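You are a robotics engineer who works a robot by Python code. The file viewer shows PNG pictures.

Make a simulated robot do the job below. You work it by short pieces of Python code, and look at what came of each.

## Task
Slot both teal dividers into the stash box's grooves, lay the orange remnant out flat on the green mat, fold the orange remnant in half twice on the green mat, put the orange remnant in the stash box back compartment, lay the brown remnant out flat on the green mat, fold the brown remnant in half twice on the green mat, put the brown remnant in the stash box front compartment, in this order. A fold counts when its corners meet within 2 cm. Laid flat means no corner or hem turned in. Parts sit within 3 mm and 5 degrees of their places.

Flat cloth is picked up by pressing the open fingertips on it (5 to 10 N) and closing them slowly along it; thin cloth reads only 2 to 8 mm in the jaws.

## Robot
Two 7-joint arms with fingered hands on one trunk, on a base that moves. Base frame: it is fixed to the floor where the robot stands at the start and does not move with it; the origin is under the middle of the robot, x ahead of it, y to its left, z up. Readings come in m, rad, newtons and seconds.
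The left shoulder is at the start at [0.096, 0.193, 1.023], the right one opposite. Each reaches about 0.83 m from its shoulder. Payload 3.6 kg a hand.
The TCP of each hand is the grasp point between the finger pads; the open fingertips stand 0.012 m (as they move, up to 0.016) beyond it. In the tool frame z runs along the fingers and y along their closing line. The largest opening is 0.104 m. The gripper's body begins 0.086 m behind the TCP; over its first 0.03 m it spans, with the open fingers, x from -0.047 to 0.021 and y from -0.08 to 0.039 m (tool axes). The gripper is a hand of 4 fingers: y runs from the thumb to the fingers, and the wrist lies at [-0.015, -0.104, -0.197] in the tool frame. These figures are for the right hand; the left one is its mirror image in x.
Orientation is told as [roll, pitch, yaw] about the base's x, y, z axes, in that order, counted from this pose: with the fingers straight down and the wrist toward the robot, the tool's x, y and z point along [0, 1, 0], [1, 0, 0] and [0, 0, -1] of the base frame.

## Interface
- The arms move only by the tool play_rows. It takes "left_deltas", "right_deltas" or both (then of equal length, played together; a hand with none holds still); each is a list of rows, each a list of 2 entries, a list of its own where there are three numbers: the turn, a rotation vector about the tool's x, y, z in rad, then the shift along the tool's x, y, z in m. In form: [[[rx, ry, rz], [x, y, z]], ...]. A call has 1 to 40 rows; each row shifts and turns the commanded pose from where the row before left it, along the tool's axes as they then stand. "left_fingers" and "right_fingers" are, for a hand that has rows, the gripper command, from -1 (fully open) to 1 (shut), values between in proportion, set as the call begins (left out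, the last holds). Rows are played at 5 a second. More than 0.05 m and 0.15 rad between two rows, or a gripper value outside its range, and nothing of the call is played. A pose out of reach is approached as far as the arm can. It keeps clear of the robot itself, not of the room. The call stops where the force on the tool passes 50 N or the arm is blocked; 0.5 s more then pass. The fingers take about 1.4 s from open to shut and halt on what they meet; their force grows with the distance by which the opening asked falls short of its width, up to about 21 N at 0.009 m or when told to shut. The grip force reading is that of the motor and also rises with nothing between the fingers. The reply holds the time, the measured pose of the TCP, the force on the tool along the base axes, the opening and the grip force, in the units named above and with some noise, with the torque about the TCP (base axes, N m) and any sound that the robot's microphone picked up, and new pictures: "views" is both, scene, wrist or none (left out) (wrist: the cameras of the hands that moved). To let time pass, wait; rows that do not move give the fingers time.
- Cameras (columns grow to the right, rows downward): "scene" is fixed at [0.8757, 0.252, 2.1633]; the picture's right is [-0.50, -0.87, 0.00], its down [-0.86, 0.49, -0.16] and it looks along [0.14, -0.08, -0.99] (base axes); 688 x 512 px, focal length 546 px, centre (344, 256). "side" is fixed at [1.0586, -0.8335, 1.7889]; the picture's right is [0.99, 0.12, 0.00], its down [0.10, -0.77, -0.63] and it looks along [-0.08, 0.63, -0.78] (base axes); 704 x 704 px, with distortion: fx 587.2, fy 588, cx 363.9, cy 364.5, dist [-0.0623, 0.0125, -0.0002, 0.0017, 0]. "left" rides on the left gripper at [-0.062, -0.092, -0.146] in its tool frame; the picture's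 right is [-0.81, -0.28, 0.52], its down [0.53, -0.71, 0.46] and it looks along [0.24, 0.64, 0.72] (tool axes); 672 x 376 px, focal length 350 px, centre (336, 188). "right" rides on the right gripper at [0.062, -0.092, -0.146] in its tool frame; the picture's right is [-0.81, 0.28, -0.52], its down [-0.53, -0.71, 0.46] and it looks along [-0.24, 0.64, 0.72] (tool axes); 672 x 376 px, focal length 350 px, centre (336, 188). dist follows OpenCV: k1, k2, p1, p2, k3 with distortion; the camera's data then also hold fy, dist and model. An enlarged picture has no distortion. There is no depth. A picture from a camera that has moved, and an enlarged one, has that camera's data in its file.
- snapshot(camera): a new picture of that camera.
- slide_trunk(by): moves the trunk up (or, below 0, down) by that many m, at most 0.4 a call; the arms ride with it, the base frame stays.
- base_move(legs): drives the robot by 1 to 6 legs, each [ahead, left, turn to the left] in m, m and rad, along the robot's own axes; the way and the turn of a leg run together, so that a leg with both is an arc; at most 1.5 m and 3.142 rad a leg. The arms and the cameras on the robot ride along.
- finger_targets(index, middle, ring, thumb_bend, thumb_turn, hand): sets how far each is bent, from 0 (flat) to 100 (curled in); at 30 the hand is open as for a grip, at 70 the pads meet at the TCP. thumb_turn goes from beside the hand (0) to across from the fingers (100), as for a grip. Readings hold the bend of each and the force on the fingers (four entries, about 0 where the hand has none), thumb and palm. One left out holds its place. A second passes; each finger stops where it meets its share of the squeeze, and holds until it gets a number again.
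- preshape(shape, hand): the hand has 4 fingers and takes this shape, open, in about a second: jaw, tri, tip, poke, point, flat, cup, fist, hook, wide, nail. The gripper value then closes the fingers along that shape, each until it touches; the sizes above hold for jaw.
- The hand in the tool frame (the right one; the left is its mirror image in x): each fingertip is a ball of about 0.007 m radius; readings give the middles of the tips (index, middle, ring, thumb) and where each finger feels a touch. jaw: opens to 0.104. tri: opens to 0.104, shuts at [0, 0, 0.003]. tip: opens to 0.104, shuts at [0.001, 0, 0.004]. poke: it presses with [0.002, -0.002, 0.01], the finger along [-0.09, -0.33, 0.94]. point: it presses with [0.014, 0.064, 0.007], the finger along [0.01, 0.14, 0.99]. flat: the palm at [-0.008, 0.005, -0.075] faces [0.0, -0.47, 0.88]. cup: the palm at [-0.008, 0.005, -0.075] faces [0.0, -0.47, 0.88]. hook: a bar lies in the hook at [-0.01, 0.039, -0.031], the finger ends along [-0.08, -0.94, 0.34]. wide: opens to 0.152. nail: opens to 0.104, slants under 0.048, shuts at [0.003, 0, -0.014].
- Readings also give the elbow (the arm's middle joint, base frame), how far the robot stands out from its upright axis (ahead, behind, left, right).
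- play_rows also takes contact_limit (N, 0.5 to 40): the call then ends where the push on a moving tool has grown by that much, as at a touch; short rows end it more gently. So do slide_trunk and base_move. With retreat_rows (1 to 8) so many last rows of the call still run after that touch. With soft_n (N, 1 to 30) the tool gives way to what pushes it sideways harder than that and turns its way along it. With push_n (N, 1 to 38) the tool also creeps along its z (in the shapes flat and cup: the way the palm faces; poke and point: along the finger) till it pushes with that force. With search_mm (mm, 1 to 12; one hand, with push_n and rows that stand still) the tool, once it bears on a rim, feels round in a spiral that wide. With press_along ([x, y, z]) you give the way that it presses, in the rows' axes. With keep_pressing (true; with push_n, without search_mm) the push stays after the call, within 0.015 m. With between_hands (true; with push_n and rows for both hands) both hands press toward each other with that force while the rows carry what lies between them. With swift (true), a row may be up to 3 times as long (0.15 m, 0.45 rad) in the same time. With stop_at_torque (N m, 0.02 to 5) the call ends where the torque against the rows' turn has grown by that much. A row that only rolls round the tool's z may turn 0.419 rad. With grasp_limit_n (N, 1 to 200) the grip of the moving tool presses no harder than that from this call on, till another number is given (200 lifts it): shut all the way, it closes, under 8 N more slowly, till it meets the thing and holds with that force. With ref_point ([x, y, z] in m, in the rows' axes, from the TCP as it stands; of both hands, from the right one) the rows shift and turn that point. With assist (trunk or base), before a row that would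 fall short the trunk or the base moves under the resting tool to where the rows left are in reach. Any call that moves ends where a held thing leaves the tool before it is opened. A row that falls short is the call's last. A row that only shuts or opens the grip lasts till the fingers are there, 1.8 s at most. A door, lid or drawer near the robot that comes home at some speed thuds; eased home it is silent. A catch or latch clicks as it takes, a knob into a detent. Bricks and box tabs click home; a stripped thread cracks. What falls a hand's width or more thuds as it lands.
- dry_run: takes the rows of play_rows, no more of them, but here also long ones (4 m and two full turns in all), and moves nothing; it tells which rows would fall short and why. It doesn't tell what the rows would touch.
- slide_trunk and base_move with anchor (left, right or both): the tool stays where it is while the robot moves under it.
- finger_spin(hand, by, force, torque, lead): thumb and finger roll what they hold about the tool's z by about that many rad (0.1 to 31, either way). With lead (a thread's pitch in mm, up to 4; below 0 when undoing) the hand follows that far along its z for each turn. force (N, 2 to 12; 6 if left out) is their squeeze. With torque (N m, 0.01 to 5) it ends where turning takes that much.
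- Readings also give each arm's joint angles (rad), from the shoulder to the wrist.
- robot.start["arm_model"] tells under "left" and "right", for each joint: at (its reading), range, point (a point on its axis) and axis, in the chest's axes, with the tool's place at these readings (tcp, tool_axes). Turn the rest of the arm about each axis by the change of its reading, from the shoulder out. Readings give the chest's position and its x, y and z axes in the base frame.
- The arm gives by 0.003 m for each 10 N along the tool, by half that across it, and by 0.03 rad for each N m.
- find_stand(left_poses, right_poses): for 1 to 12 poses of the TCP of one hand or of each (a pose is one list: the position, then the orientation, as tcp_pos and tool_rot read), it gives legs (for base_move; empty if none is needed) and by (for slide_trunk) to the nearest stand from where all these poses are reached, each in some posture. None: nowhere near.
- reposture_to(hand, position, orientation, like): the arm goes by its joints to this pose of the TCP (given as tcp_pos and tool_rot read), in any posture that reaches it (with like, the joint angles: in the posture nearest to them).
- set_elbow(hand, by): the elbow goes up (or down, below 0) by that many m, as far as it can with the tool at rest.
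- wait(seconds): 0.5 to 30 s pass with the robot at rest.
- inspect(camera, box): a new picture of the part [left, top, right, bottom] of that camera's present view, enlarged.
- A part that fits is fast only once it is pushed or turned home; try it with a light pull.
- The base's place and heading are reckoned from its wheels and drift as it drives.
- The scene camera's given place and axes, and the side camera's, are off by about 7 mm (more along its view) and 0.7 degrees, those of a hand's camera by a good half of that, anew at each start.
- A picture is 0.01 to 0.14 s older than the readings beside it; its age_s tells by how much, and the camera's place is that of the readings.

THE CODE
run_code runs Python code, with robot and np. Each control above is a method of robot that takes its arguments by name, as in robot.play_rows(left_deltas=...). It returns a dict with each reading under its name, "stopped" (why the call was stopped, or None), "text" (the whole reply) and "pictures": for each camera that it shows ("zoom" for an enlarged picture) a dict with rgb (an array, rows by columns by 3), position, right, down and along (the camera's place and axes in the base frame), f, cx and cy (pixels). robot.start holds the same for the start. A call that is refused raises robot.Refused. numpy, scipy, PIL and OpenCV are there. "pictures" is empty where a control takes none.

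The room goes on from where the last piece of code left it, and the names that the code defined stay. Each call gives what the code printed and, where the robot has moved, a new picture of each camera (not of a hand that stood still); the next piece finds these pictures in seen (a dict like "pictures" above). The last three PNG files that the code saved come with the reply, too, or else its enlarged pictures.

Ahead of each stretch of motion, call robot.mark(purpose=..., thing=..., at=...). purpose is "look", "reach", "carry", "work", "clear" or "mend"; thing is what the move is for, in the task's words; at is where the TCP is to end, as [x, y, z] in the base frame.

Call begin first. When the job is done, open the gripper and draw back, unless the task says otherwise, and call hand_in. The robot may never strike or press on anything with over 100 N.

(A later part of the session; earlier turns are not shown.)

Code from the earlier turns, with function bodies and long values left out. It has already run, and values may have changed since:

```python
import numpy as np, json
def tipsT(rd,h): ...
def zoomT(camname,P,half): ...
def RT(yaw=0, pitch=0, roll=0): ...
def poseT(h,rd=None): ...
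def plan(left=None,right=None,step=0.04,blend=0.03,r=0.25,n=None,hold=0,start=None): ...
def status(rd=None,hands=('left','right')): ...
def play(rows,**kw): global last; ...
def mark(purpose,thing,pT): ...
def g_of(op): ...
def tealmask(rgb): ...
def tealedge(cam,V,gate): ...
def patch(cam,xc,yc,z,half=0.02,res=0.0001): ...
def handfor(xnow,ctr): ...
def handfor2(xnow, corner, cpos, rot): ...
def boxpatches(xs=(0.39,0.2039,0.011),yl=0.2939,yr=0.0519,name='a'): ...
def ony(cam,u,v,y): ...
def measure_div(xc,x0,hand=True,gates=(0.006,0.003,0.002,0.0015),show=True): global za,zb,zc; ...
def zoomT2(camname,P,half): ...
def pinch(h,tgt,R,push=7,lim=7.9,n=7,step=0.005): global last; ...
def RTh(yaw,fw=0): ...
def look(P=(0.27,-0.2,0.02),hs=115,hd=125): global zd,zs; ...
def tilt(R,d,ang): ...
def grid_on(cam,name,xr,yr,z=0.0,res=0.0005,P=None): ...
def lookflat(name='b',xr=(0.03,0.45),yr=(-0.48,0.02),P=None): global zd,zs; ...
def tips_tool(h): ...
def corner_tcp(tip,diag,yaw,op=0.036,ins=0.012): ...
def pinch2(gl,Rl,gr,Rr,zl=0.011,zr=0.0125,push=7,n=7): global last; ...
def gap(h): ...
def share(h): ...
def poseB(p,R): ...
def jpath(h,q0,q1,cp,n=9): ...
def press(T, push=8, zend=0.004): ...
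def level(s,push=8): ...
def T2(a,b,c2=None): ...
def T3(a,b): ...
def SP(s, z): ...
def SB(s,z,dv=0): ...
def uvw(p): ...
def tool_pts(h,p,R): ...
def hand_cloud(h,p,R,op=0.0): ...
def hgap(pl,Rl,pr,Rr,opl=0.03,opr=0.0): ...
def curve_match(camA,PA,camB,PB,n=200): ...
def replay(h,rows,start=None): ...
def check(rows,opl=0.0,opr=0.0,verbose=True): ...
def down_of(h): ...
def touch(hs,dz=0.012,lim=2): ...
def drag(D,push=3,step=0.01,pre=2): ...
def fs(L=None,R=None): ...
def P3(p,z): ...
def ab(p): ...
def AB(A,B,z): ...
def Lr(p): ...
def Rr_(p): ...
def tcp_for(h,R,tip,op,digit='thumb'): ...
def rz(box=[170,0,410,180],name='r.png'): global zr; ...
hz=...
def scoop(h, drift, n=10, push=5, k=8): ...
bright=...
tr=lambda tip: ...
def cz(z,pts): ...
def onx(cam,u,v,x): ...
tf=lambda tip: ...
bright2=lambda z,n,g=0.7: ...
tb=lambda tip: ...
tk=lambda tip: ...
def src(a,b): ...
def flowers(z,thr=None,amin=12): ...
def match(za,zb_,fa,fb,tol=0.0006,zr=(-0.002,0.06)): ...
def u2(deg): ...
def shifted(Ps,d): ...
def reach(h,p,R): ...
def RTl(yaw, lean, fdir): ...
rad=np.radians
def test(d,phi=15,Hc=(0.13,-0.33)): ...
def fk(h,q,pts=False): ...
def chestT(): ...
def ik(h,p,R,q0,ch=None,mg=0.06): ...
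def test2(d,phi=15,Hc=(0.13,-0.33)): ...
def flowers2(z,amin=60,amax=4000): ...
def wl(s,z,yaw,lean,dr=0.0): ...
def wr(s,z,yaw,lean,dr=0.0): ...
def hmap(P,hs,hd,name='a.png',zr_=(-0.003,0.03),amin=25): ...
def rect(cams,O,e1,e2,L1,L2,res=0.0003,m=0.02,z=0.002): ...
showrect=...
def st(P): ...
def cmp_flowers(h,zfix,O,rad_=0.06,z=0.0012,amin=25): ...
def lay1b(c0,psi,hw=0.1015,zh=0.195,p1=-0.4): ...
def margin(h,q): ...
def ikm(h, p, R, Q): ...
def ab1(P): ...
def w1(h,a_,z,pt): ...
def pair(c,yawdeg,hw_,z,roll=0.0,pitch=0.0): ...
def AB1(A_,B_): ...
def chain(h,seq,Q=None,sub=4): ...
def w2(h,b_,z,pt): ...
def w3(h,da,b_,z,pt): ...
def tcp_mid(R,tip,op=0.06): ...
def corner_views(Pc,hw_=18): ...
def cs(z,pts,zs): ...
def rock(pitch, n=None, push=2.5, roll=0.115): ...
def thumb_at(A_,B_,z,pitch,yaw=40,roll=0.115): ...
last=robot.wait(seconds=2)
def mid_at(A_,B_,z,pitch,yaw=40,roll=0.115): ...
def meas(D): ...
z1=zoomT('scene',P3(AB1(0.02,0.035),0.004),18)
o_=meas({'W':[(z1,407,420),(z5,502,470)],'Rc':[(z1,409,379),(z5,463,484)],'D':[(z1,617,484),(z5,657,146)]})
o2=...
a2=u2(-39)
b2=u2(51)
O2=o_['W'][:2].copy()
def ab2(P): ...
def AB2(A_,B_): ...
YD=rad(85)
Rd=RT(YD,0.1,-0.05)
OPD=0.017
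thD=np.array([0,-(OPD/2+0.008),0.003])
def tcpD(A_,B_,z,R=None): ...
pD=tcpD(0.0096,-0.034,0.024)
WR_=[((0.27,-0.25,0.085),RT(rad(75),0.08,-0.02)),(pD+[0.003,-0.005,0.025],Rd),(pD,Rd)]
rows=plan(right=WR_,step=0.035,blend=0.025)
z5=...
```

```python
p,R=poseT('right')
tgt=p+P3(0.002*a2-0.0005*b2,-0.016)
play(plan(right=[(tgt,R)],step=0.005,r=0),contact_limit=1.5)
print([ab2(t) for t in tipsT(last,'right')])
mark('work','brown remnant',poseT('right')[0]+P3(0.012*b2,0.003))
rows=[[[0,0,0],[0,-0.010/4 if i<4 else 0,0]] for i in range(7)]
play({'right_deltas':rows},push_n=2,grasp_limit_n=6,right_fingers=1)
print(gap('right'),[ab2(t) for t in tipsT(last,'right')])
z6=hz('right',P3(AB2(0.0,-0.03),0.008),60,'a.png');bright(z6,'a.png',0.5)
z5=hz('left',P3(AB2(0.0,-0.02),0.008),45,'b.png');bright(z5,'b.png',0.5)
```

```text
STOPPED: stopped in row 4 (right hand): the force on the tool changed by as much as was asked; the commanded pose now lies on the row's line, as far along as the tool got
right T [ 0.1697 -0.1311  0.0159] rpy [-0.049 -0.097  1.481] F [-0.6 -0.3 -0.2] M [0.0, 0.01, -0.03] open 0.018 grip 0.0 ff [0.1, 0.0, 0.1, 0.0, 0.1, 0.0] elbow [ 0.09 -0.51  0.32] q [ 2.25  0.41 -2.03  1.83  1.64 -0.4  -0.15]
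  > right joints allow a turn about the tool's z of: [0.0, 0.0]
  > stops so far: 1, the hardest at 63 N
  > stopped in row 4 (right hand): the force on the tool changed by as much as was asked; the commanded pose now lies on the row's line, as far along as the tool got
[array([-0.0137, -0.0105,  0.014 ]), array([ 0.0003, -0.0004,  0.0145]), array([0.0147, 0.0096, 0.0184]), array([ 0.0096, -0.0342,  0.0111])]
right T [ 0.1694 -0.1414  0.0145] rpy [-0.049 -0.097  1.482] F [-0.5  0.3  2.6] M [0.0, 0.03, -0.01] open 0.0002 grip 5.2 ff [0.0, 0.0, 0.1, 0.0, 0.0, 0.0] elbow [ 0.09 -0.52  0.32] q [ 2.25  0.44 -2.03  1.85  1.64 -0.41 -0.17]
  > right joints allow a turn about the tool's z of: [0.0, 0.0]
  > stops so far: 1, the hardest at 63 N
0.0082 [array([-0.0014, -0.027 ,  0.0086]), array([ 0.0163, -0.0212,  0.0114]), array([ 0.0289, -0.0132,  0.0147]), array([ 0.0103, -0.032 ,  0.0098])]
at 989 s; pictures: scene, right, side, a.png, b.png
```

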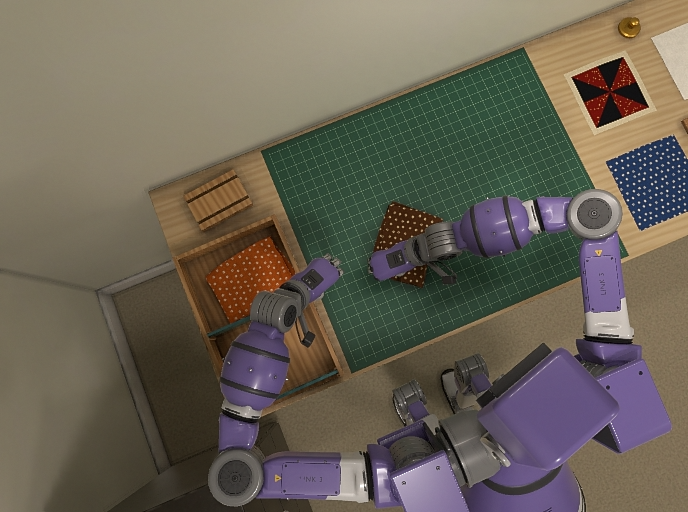

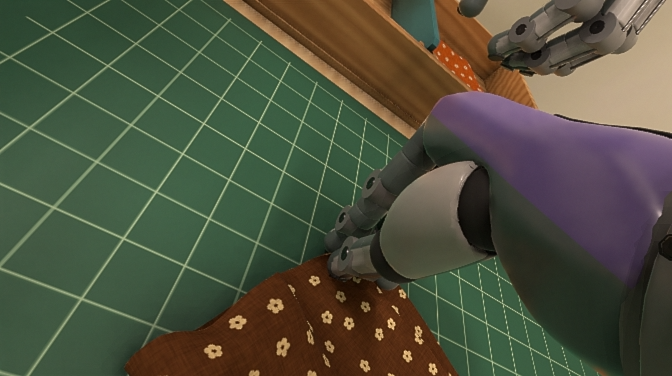

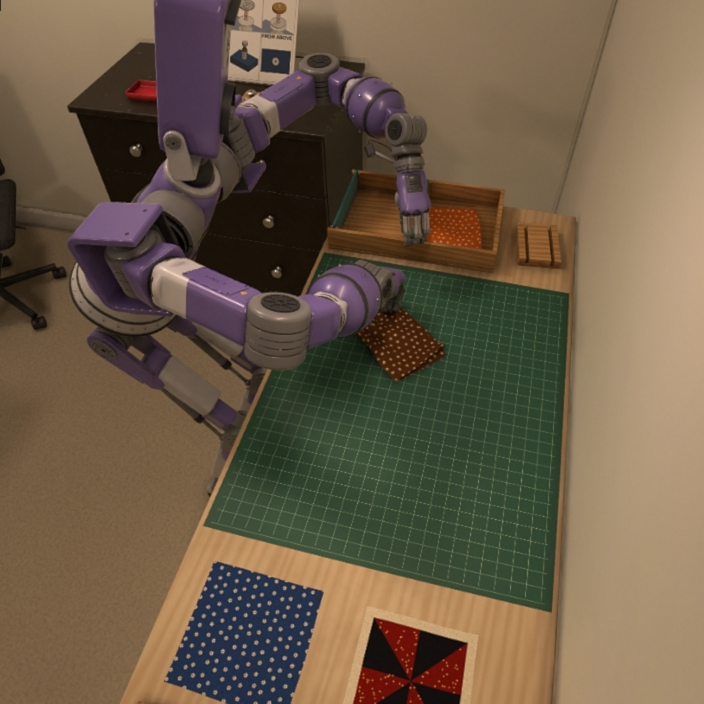

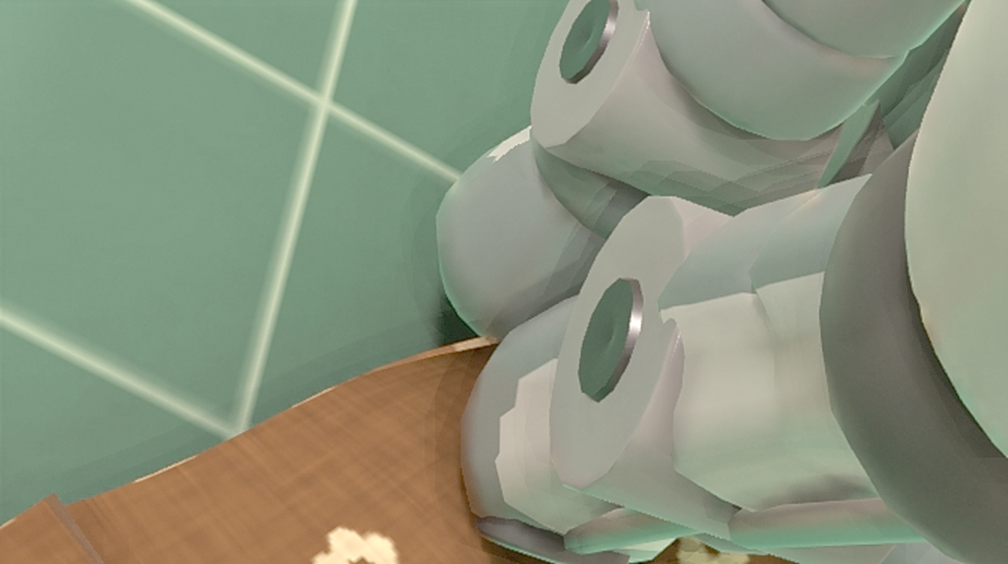

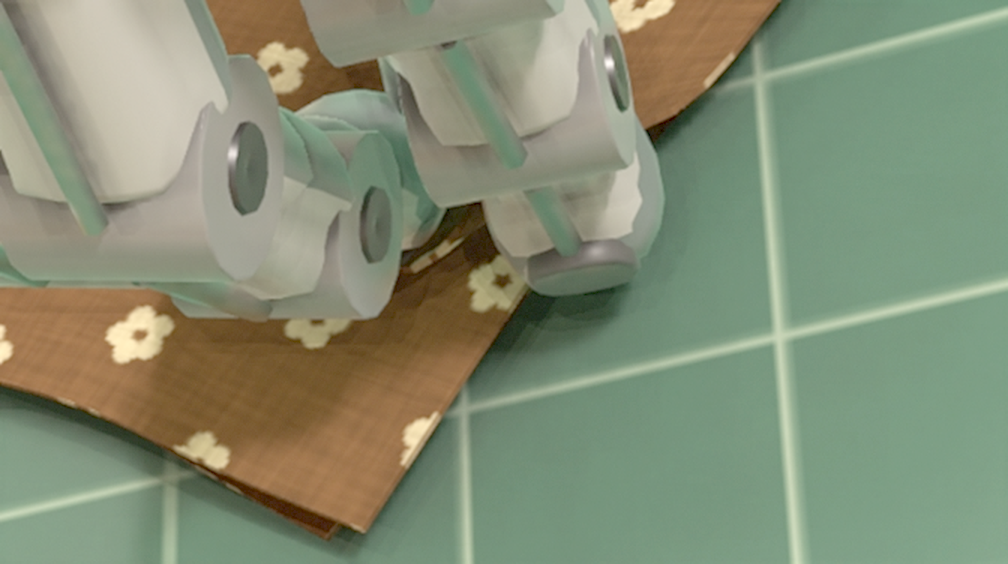

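```python
p,R=poseT('right')
play(plan(right=[(p+[0,0,0.005],R),(p+P3(0.010*b2+0.001*a2,0.006),R)],step=0.004,blend=0.002))
print(gap('right'),[ab2(t) for t in tipsT(last,'right')])
z6=hz('right',P3(AB2(0.0,-0.05),0.008),130,'a.png');bright(z6,'a.png',0.5)
z5=hz('left',P3(AB2(0.0,-0.02),0.008),45,'b.png');bright(z5,'b.png',0.5)
z7=hz('left',P3(AB2(0.0,-0.07),0.008),90,'c.png');bright(z7,'c.png',0.5)
```

```text
right T [ 0.1762 -0.1353  0.0216] rpy [-0.047 -0.099  1.483] F [-0.1 -0.4  0.2] M [0.03, 0.02, 0.0] open 0.0002 grip 6.2 ff [0.1, 0.0, 0.0, 0.0, 0.0, 0.0] elbow [ 0.09 -0.51  0.32] q [ 2.24  0.43 -2.    1.81  1.68 -0.44 -0.21]
  > right joints allow a turn about the tool's z of: [0.0, 0.0]
  > stops so far: 1, the hardest at 63 N
0.008 [array([ 0.0008, -0.0182,  0.0167]), array([ 0.0174, -0.012 ,  0.0168]), array([ 0.0303, -0.0042,  0.0216]), array([ 0.0117, -0.023 ,  0.0168])]
at 991 s; pictures: scene, right, side, a.png, b.png, c.png
```

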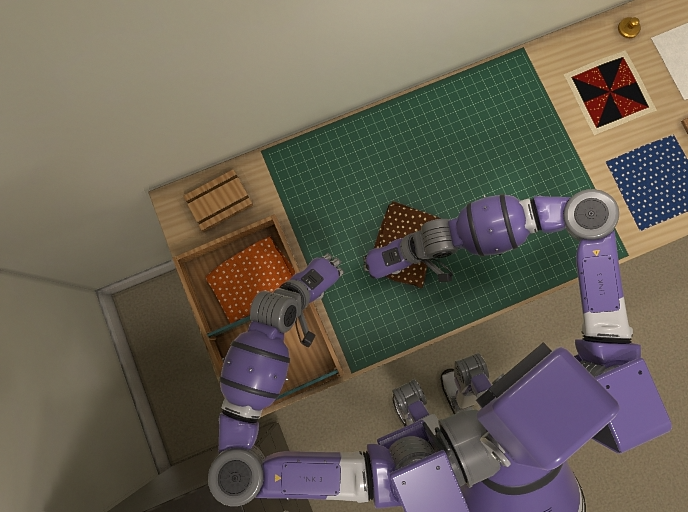

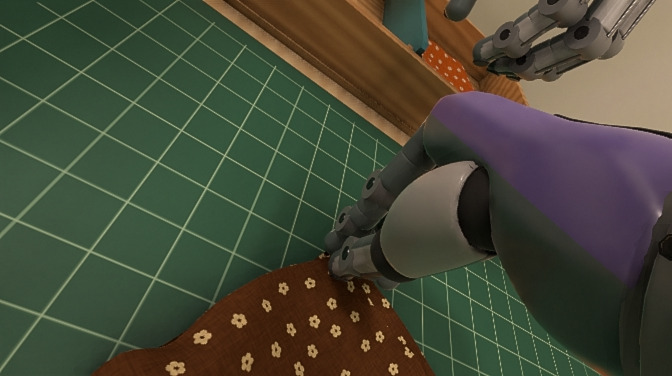

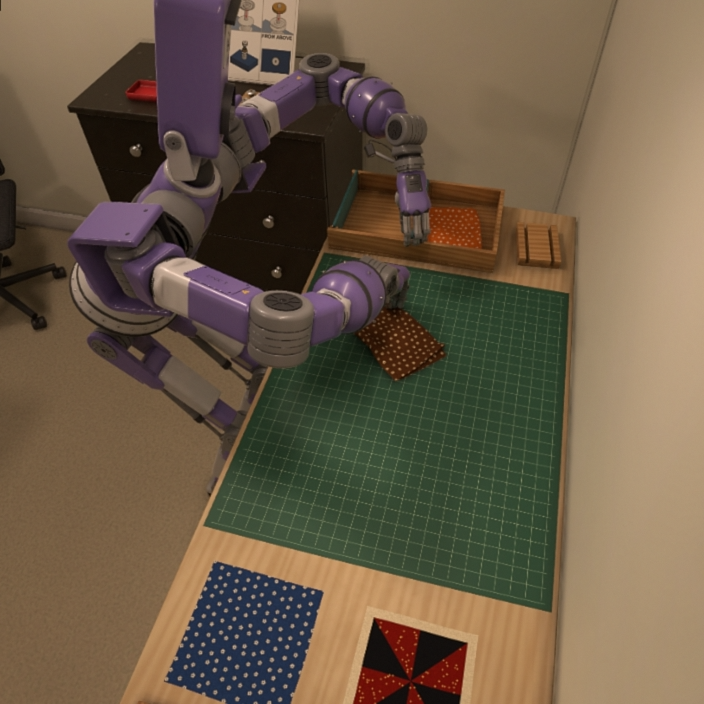

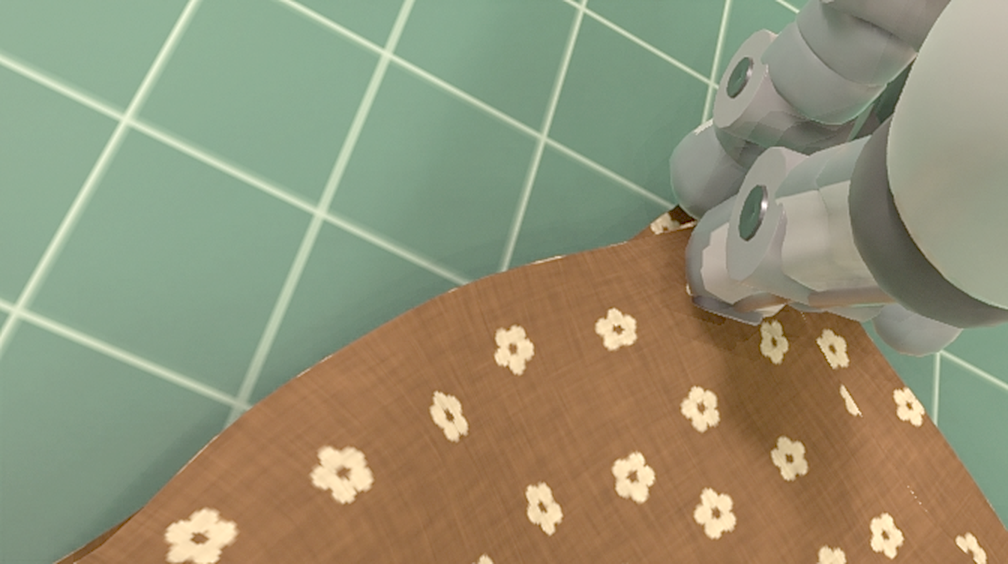

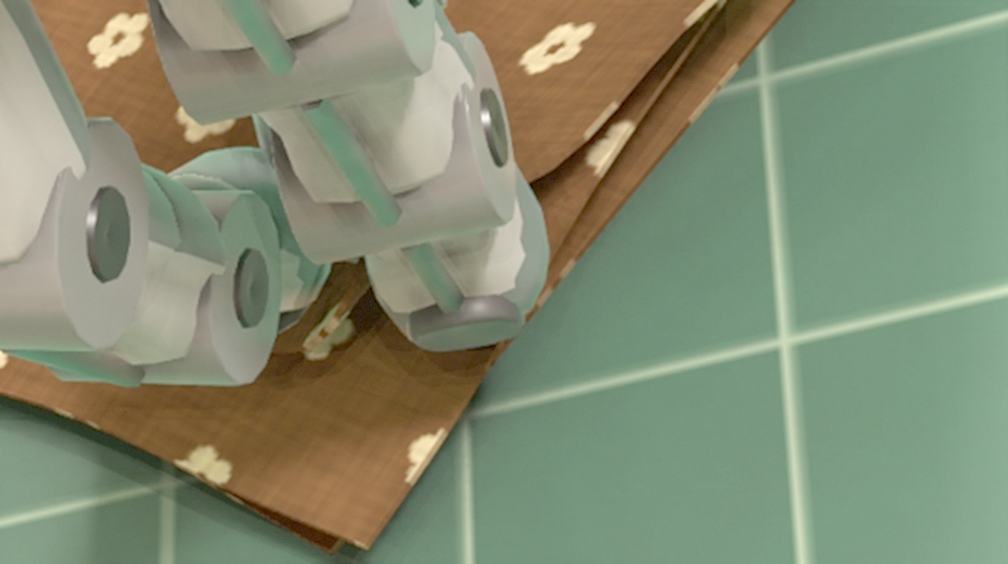

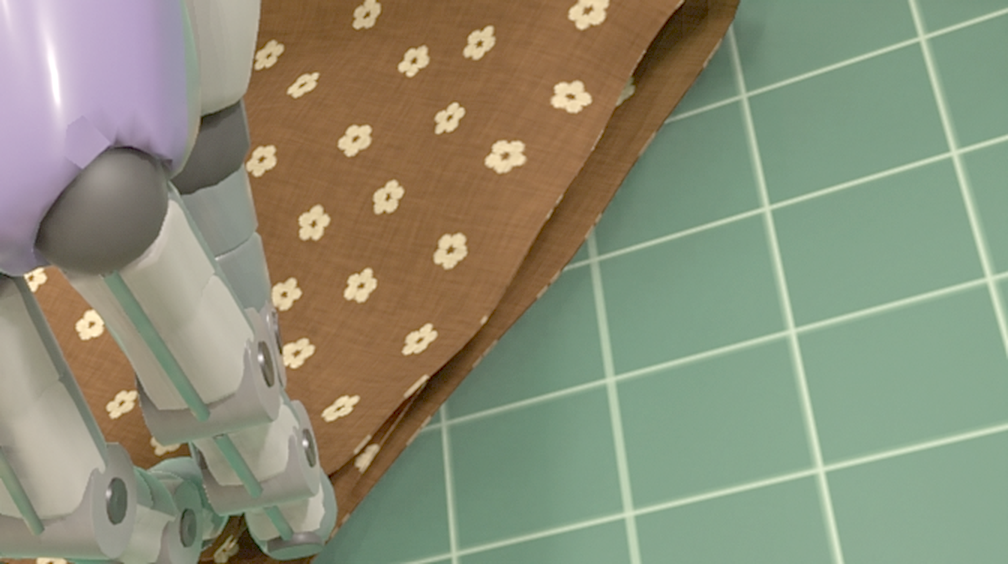

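```python
p,R=poseT('right')
play(plan(right=[(p+P3(0.0065*b2,-0.002),R)],step=0.004))
print(gap('right'),[ab2(t) for t in tipsT(last,'right')])
z5=hz('left',P3(AB2(0.0,-0.02),0.008),45,'b.png');bright(z5,'b.png',0.5)
z7=hz('left',P3(AB2(0.0,-0.07),0.008),90,'c.png');bright(z7,'c.png',0.5)
```

```text
right T [ 0.1801 -0.1306  0.019 ] rpy [-0.049 -0.099  1.483] F [ 0.1 -0.4 -0.1] M [0.0, 0.01, 0.03] open 0.0002 grip 6.1 ff [0.1, 0.0, 0.1, 0.1, 0.1, 0.0] elbow [ 0.09 -0.51  0.32] q [ 2.22  0.41 -1.99  1.79  1.69 -0.44 -0.22]
  > right joints allow a turn about the tool's z of: [0.0, -2.443]
  > stops so far: 1, the hardest at 63 N
0.008 [array([ 0.001 , -0.0121,  0.014 ]), array([ 0.0176, -0.0059,  0.0142]), array([0.0305, 0.0019, 0.0191]), array([ 0.0119, -0.0169,  0.0142])]
at 991 s; pictures: scene, right, side, b.png, c.png
```

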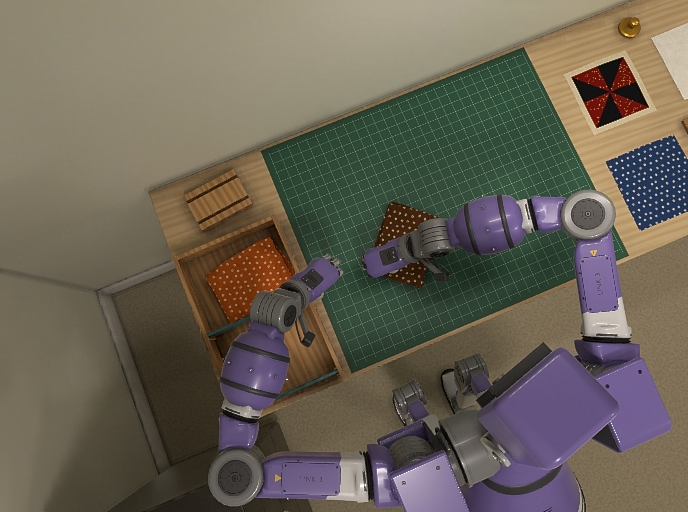

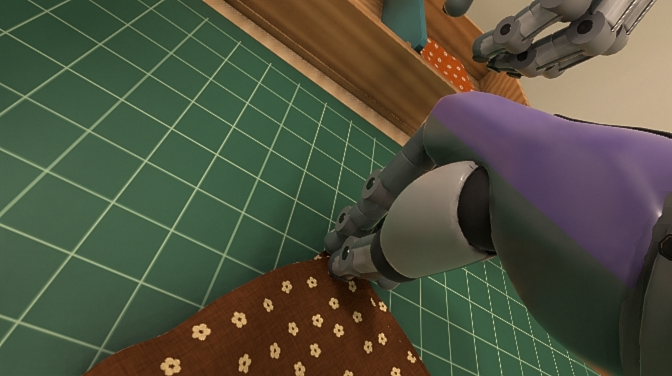

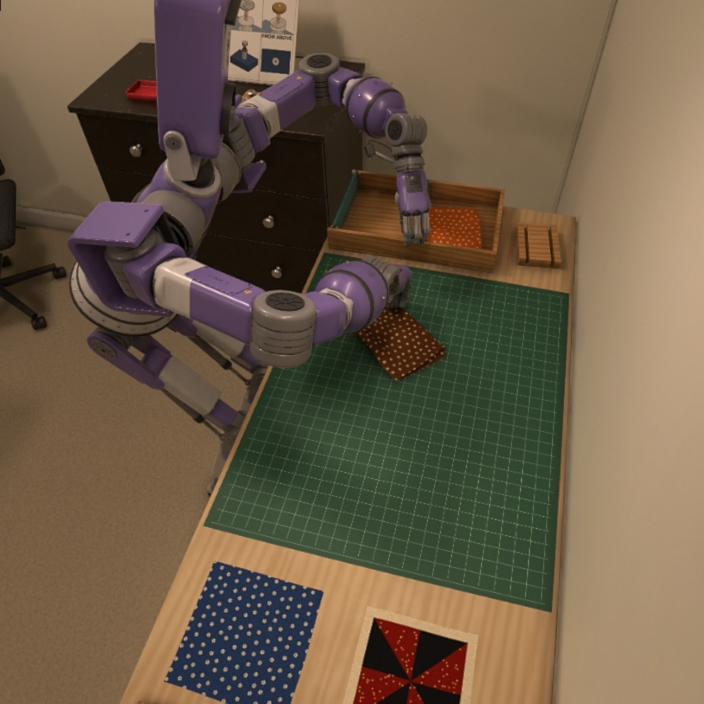

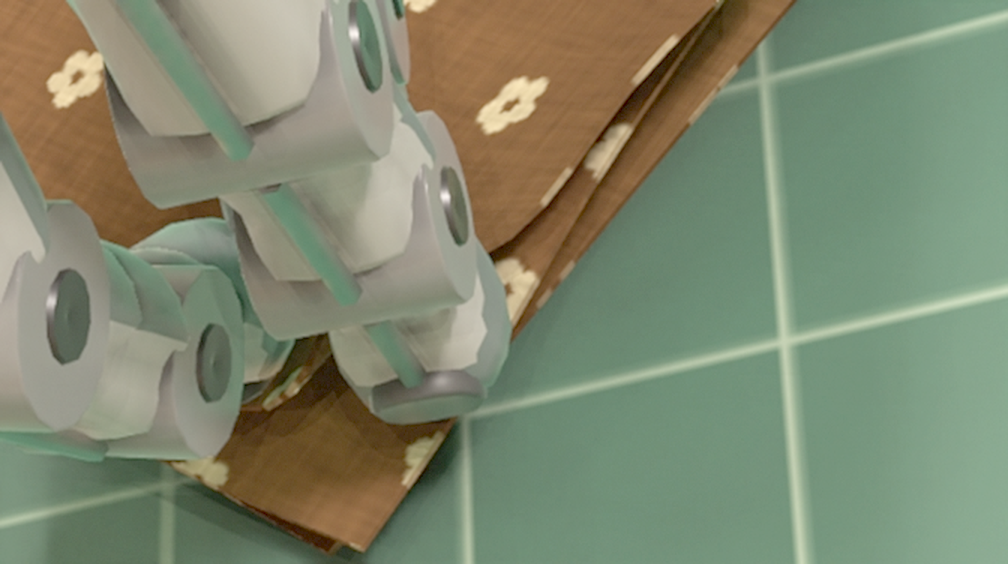

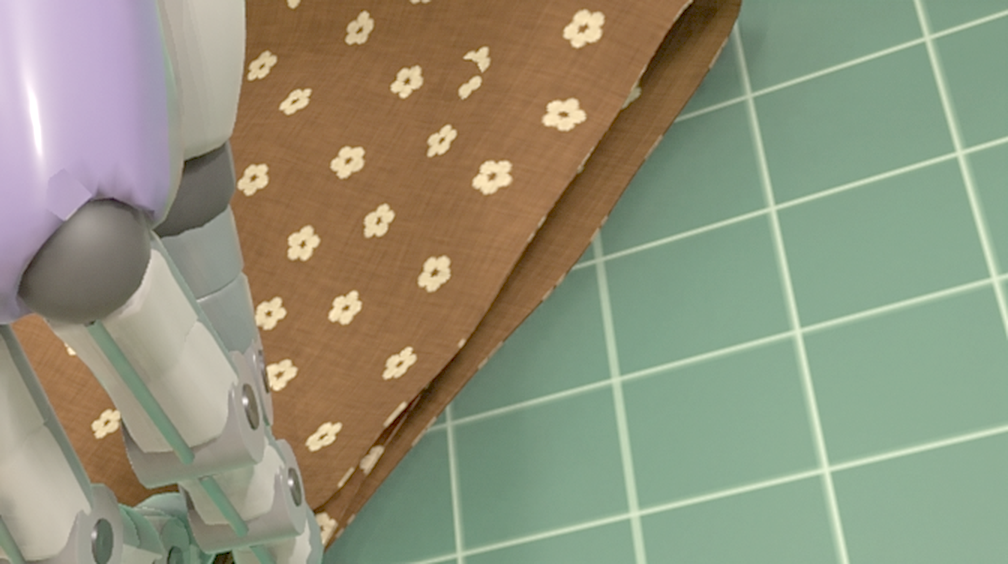

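```python
p,R=poseT('right')
OPD=0.02;thD=np.array([0,-(OPD/2+0.008),0.003])
ws=[(tcpD(0.011,-0.017,0.0142,R),R),(tcpD(-0.001,-0.006,0.0125,R),R)]
mark('work','brown remnant',ws[-1][0])
play(plan(right=ws,step=0.005,blend=0.002,r=0),right_fingers=g_of(OPD),contact_limit=2.5)
print([ab2(t) for t in tipsT(last,'right')])
z6=hz('right',P3(AB2(0.0,-0.02),0.008),60,'c.png');bright(z6,'c.png',0.5)
touch(['right'],dz=0.004,lim=1.5)
print([ab2(t) for t in tipsT(last,'right')])
```

```text
right T [ 0.1799 -0.1027  0.0176] rpy [-0.048 -0.097  1.481] F [-0.8 -0.5 -0.3] M [-0.01, 0.01, 0.02] open 0.0196 grip 0.1 ff [0.1, 0.0, 0.0, 0.0, 0.1, 0.0] elbow [ 0.1  -0.48  0.32] q [ 2.21  0.32 -2.    1.73  1.66 -0.42 -0.15]
  > right joints allow a turn about the tool's z of: [0.0, 0.0]
  > stops so far: 1, the hardest at 63 N
[array([-0.0241,  0.0191,  0.0154]), array([-0.0101,  0.0293,  0.0151]), array([0.0034, 0.0373, 0.02  ]), array([ 0.0006, -0.0067,  0.0124])]
STOPPED: stopped in row 1 (right hand): the force on the tool changed by as much as was asked; the commanded pose now lies on the row's line, as far along as the tool got
right T [ 0.1794 -0.1024  0.0153] rpy [-0.048 -0.097  1.483] F [-0.5  0.1  0.9] M [-0.02, -0.02, 0.0] open 0.0198 grip 0.1 ff [0.1, 0.0, 0.0, 0.0, 0.0, 0.0] elbow [ 0.09 -0.48  0.32] q [ 2.21  0.32 -2.    1.73  1.66 -0.42 -0.15]
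  > right joints allow a turn about the tool's z of: [0.0, 0.0]
  > stops so far: 1, the hardest at 63 N
  > stopped in row 1 (right hand): the force on the tool changed by as much as was asked; the commanded pose now lies on the row's line, as far along as the tool got
[array([-0.0246,  0.019 ,  0.0131]), array([-0.0107,  0.0292,  0.0128]), array([0.0029, 0.0372, 0.0177]), array([ 0.0001, -0.0068,  0.0101])]
at 995 s; pictures: scene, right, side, c.png
```

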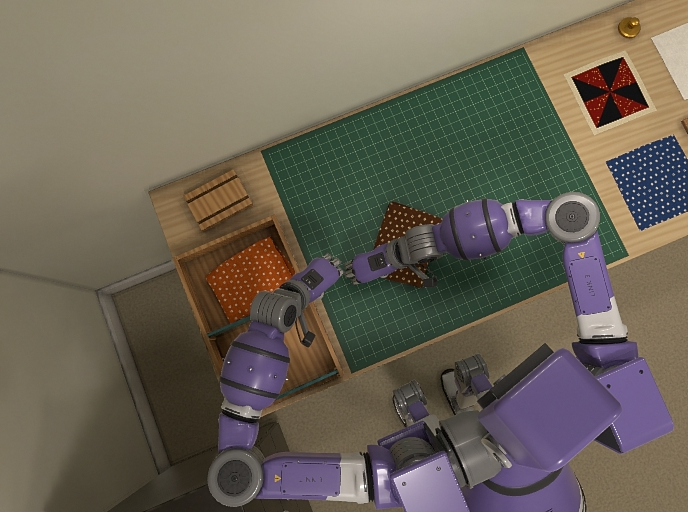

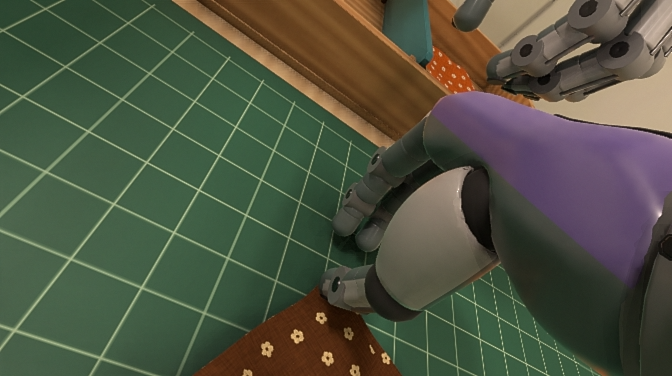

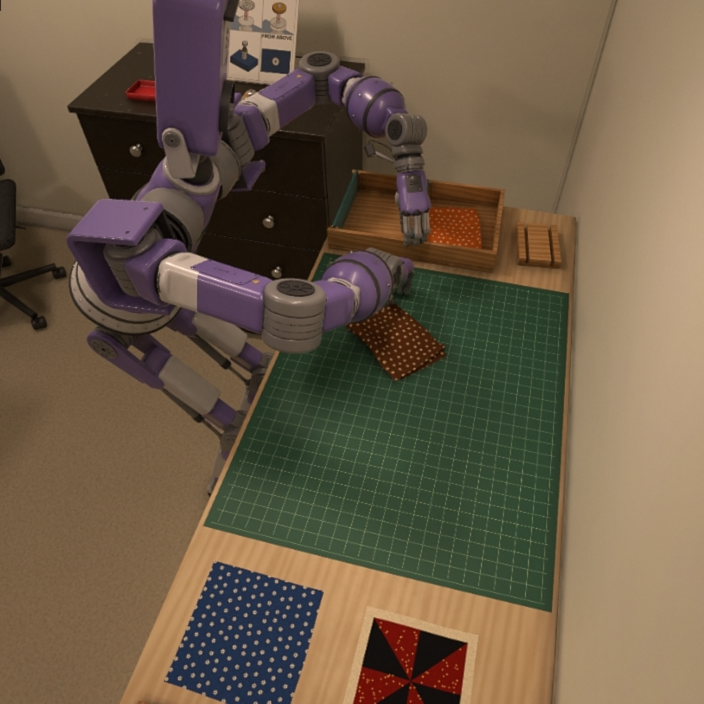

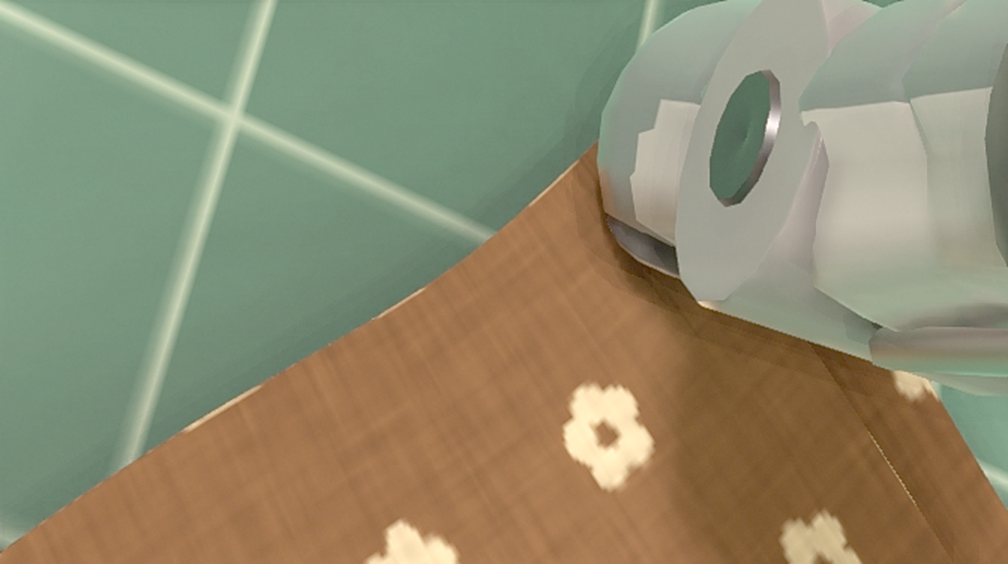

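```python
p,R=poseT('right')
WR_=[(p+[0,-0.002,0.03],R),((0.2,-0.2,0.085),RT(rad(68),0.05,0.0)),((0.2,-0.4,0.11),RT(rad(35),0.0)),((0.17,-0.54,0.10),RT(rad(10),0.0))]
rows=plan(right=WR_,step=0.04,blend=0.02)
if check(rows,0.032,0.02):
    mark('clear','brown remnant',WR_[-1][0])
    play(rows)
    P=P3(AB2(0.095,-0.065),0.004)
    zA=zoomT('scene',P,68);zB=zoomT('side',P,68)
    showrect([zA,zB],AB2(0,-0.14),a2,b2,0.19,0.14,z=0.005,res=0.00025)
    z5=hz('left',P3(AB2(0.0,-0.012),0.008),36,'c.png');bright(z5,'c.png',0.45)
```

```text
rows 15 min gap 0.026 at 0 dist [0.126 0.534] | every row is in reach
right T [ 0.1702 -0.5383  0.0987] rpy [ 0.005 -0.002  0.175] F [ 0.2  0.1 -0.5] M [0.0, 0.06, -0.03] open 0.0201 grip 0.0 ff [0.0, 0.0, 0.1, 0.0, 0.0, 0.0] elbow [-0.18 -0.72  0.3 ] q [ 2.55  1.58 -2.02  2.22  1.23 -0.98  0.57]
  > right joints allow a turn about the tool's z of: [2.269, -3.491]
  > stops so far: 1, the hardest at 63 N
at 998 s; pictures: scene, right, side, a.png, b.png, c.png
```

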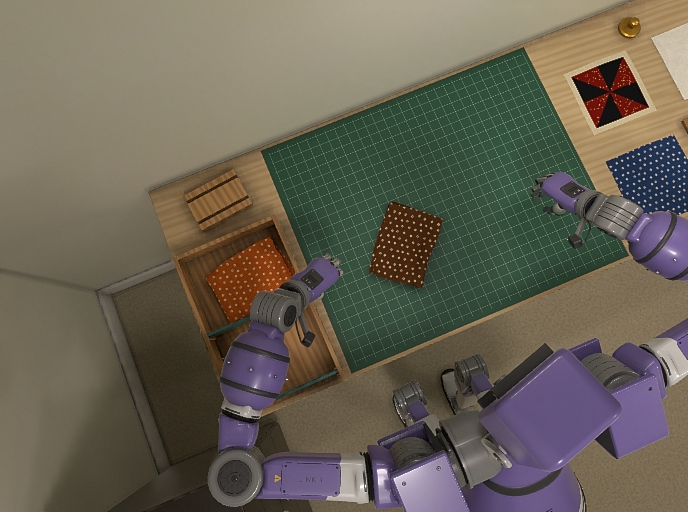

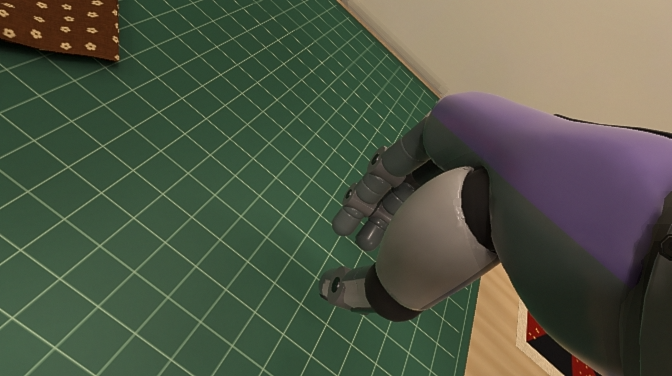

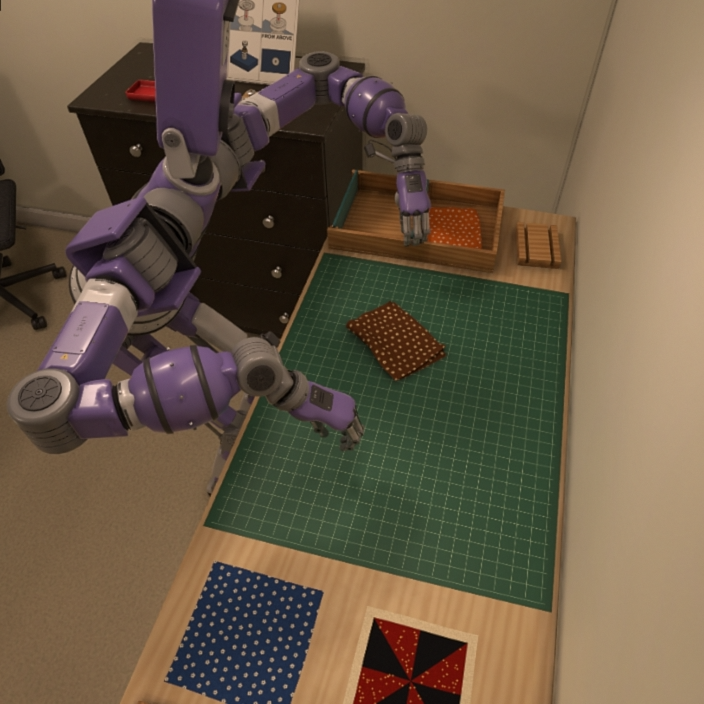

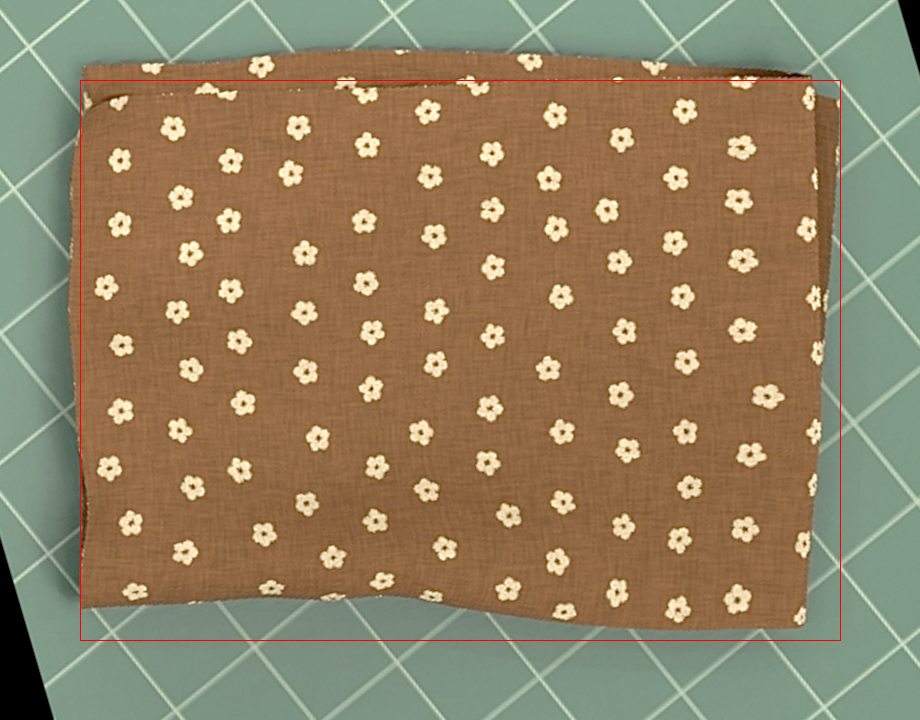

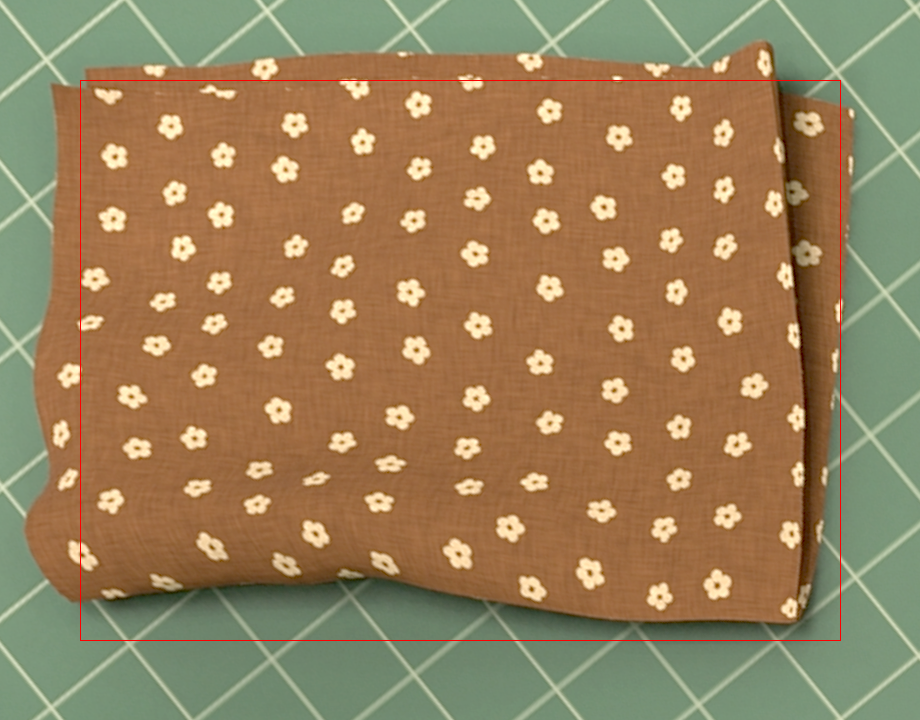

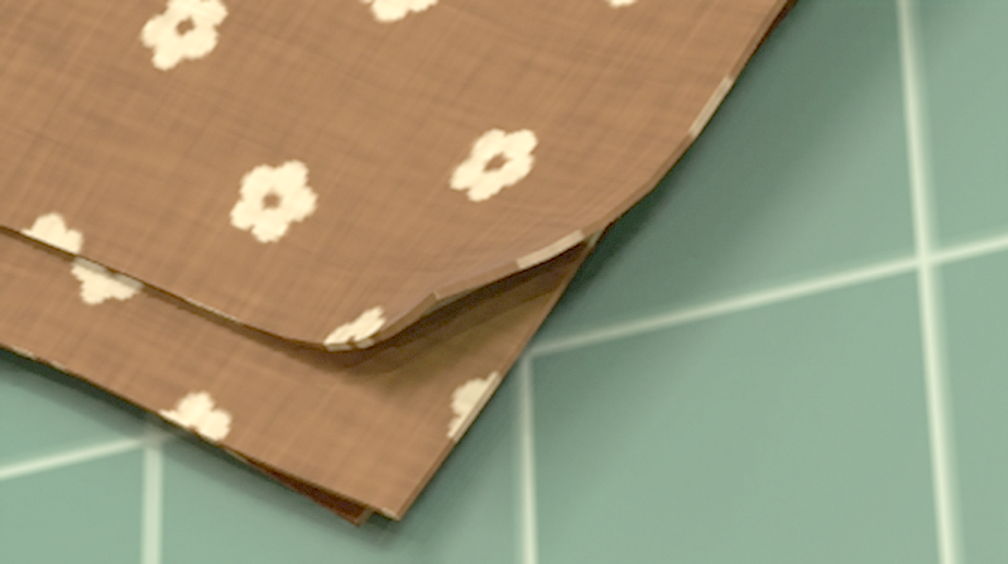

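```python
import inspect as _insp
print(status())
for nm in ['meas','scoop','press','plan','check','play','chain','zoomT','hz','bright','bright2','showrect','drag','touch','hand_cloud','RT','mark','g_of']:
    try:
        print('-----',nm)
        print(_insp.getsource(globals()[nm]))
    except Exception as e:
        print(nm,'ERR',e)
```

```text
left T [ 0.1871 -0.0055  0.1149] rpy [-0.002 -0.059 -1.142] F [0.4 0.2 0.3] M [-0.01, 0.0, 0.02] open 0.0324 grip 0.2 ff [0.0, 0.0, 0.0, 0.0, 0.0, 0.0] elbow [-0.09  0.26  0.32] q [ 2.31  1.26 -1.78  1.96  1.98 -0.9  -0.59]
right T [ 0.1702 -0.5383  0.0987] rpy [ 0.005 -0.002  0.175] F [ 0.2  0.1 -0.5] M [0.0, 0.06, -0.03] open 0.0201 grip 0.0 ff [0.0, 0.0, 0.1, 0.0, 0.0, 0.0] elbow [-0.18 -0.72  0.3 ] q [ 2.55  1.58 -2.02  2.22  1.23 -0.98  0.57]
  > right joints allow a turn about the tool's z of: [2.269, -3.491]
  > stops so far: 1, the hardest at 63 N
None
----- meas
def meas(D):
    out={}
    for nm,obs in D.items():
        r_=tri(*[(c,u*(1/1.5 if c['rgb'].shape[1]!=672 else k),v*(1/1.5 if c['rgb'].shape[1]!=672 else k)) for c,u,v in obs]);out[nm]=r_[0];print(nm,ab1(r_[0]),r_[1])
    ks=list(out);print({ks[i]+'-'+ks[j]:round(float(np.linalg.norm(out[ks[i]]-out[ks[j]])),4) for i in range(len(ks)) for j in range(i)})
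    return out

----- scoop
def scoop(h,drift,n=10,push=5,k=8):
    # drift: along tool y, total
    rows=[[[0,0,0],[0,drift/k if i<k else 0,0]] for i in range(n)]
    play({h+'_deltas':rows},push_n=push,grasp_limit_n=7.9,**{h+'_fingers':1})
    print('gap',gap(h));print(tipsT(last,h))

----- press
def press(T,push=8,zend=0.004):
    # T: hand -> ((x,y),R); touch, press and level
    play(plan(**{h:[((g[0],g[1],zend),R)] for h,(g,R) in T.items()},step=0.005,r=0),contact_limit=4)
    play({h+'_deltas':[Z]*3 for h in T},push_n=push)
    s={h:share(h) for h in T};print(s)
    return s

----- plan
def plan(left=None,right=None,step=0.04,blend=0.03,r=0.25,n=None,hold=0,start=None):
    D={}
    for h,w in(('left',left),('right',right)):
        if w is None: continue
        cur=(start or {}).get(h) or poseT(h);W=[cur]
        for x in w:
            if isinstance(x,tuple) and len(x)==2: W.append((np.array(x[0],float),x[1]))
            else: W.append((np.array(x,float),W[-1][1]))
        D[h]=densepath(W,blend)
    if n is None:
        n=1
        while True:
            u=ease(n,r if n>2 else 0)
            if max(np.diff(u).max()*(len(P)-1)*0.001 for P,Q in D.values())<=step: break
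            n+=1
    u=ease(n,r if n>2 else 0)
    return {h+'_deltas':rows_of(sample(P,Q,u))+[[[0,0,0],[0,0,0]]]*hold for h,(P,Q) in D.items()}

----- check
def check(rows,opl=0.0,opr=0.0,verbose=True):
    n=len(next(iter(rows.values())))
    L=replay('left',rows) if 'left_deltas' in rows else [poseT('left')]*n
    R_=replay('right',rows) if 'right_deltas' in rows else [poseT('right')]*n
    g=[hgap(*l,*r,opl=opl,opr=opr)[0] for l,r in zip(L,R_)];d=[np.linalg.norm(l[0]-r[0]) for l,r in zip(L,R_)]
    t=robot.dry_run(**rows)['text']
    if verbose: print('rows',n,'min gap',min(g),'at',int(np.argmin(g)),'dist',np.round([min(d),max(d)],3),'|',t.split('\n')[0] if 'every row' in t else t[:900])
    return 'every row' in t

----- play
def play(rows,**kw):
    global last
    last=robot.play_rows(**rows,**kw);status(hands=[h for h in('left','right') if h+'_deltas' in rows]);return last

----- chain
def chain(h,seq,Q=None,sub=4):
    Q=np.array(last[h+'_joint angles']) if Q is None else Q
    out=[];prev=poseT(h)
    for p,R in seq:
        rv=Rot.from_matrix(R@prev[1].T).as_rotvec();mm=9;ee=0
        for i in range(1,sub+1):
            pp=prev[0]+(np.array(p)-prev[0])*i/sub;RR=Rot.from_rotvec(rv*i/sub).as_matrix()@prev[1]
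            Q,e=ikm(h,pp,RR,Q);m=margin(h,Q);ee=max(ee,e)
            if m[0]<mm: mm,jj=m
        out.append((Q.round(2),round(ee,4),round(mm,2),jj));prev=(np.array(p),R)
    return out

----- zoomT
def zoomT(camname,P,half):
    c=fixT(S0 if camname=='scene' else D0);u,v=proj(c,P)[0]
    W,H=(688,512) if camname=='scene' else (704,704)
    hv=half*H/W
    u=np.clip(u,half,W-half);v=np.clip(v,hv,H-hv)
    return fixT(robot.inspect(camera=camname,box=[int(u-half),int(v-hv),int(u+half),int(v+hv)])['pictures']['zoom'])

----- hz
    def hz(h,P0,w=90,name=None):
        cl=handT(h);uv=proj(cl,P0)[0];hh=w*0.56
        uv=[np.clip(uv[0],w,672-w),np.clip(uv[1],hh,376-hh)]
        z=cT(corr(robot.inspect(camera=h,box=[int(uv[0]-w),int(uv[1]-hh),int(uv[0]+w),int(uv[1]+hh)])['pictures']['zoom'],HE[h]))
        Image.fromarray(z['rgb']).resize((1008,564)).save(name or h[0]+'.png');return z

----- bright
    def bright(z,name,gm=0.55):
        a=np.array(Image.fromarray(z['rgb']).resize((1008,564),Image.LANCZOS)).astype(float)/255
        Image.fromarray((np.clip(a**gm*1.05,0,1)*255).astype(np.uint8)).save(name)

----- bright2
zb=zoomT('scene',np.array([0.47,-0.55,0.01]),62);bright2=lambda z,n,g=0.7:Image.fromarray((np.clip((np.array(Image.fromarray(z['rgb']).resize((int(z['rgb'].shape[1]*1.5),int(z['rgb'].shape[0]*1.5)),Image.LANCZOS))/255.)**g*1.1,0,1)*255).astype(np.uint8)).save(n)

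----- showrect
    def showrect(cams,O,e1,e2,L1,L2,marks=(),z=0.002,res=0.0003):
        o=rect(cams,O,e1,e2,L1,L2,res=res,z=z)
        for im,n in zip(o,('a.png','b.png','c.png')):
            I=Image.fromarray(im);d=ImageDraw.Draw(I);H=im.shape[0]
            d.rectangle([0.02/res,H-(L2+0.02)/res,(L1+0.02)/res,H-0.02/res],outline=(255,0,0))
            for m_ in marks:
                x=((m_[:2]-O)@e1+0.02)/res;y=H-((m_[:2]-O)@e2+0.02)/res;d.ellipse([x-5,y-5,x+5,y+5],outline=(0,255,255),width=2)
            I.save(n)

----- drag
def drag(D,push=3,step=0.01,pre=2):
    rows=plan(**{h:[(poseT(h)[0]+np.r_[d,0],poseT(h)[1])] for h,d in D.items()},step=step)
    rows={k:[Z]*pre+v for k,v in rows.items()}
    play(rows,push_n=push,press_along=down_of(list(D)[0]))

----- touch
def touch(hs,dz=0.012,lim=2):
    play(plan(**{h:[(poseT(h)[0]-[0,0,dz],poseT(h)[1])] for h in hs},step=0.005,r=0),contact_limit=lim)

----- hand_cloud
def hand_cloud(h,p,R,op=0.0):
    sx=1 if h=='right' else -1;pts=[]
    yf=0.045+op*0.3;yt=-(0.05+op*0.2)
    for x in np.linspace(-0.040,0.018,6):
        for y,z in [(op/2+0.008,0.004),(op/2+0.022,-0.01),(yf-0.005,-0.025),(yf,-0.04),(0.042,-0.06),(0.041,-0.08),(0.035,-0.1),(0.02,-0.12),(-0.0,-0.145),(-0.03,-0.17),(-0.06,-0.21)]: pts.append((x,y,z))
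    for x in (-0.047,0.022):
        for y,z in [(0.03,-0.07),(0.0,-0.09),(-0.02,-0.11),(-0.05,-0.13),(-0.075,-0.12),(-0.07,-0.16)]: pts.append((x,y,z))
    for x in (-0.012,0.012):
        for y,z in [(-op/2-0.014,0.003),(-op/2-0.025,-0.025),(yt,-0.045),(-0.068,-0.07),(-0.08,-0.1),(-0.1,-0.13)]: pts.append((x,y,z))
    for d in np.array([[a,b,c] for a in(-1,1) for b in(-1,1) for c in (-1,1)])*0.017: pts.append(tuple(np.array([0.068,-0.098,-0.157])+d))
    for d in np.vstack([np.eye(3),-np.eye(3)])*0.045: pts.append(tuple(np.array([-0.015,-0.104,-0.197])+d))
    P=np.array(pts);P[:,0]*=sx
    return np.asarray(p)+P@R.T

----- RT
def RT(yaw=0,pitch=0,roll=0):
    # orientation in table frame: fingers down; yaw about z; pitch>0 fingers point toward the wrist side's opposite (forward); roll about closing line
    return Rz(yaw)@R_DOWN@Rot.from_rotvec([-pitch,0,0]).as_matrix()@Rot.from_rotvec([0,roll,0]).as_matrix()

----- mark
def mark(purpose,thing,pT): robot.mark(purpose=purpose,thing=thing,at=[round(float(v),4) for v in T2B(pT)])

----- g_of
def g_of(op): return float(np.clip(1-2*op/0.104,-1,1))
at 998 s; pictures: none, as the robot has not moved
```

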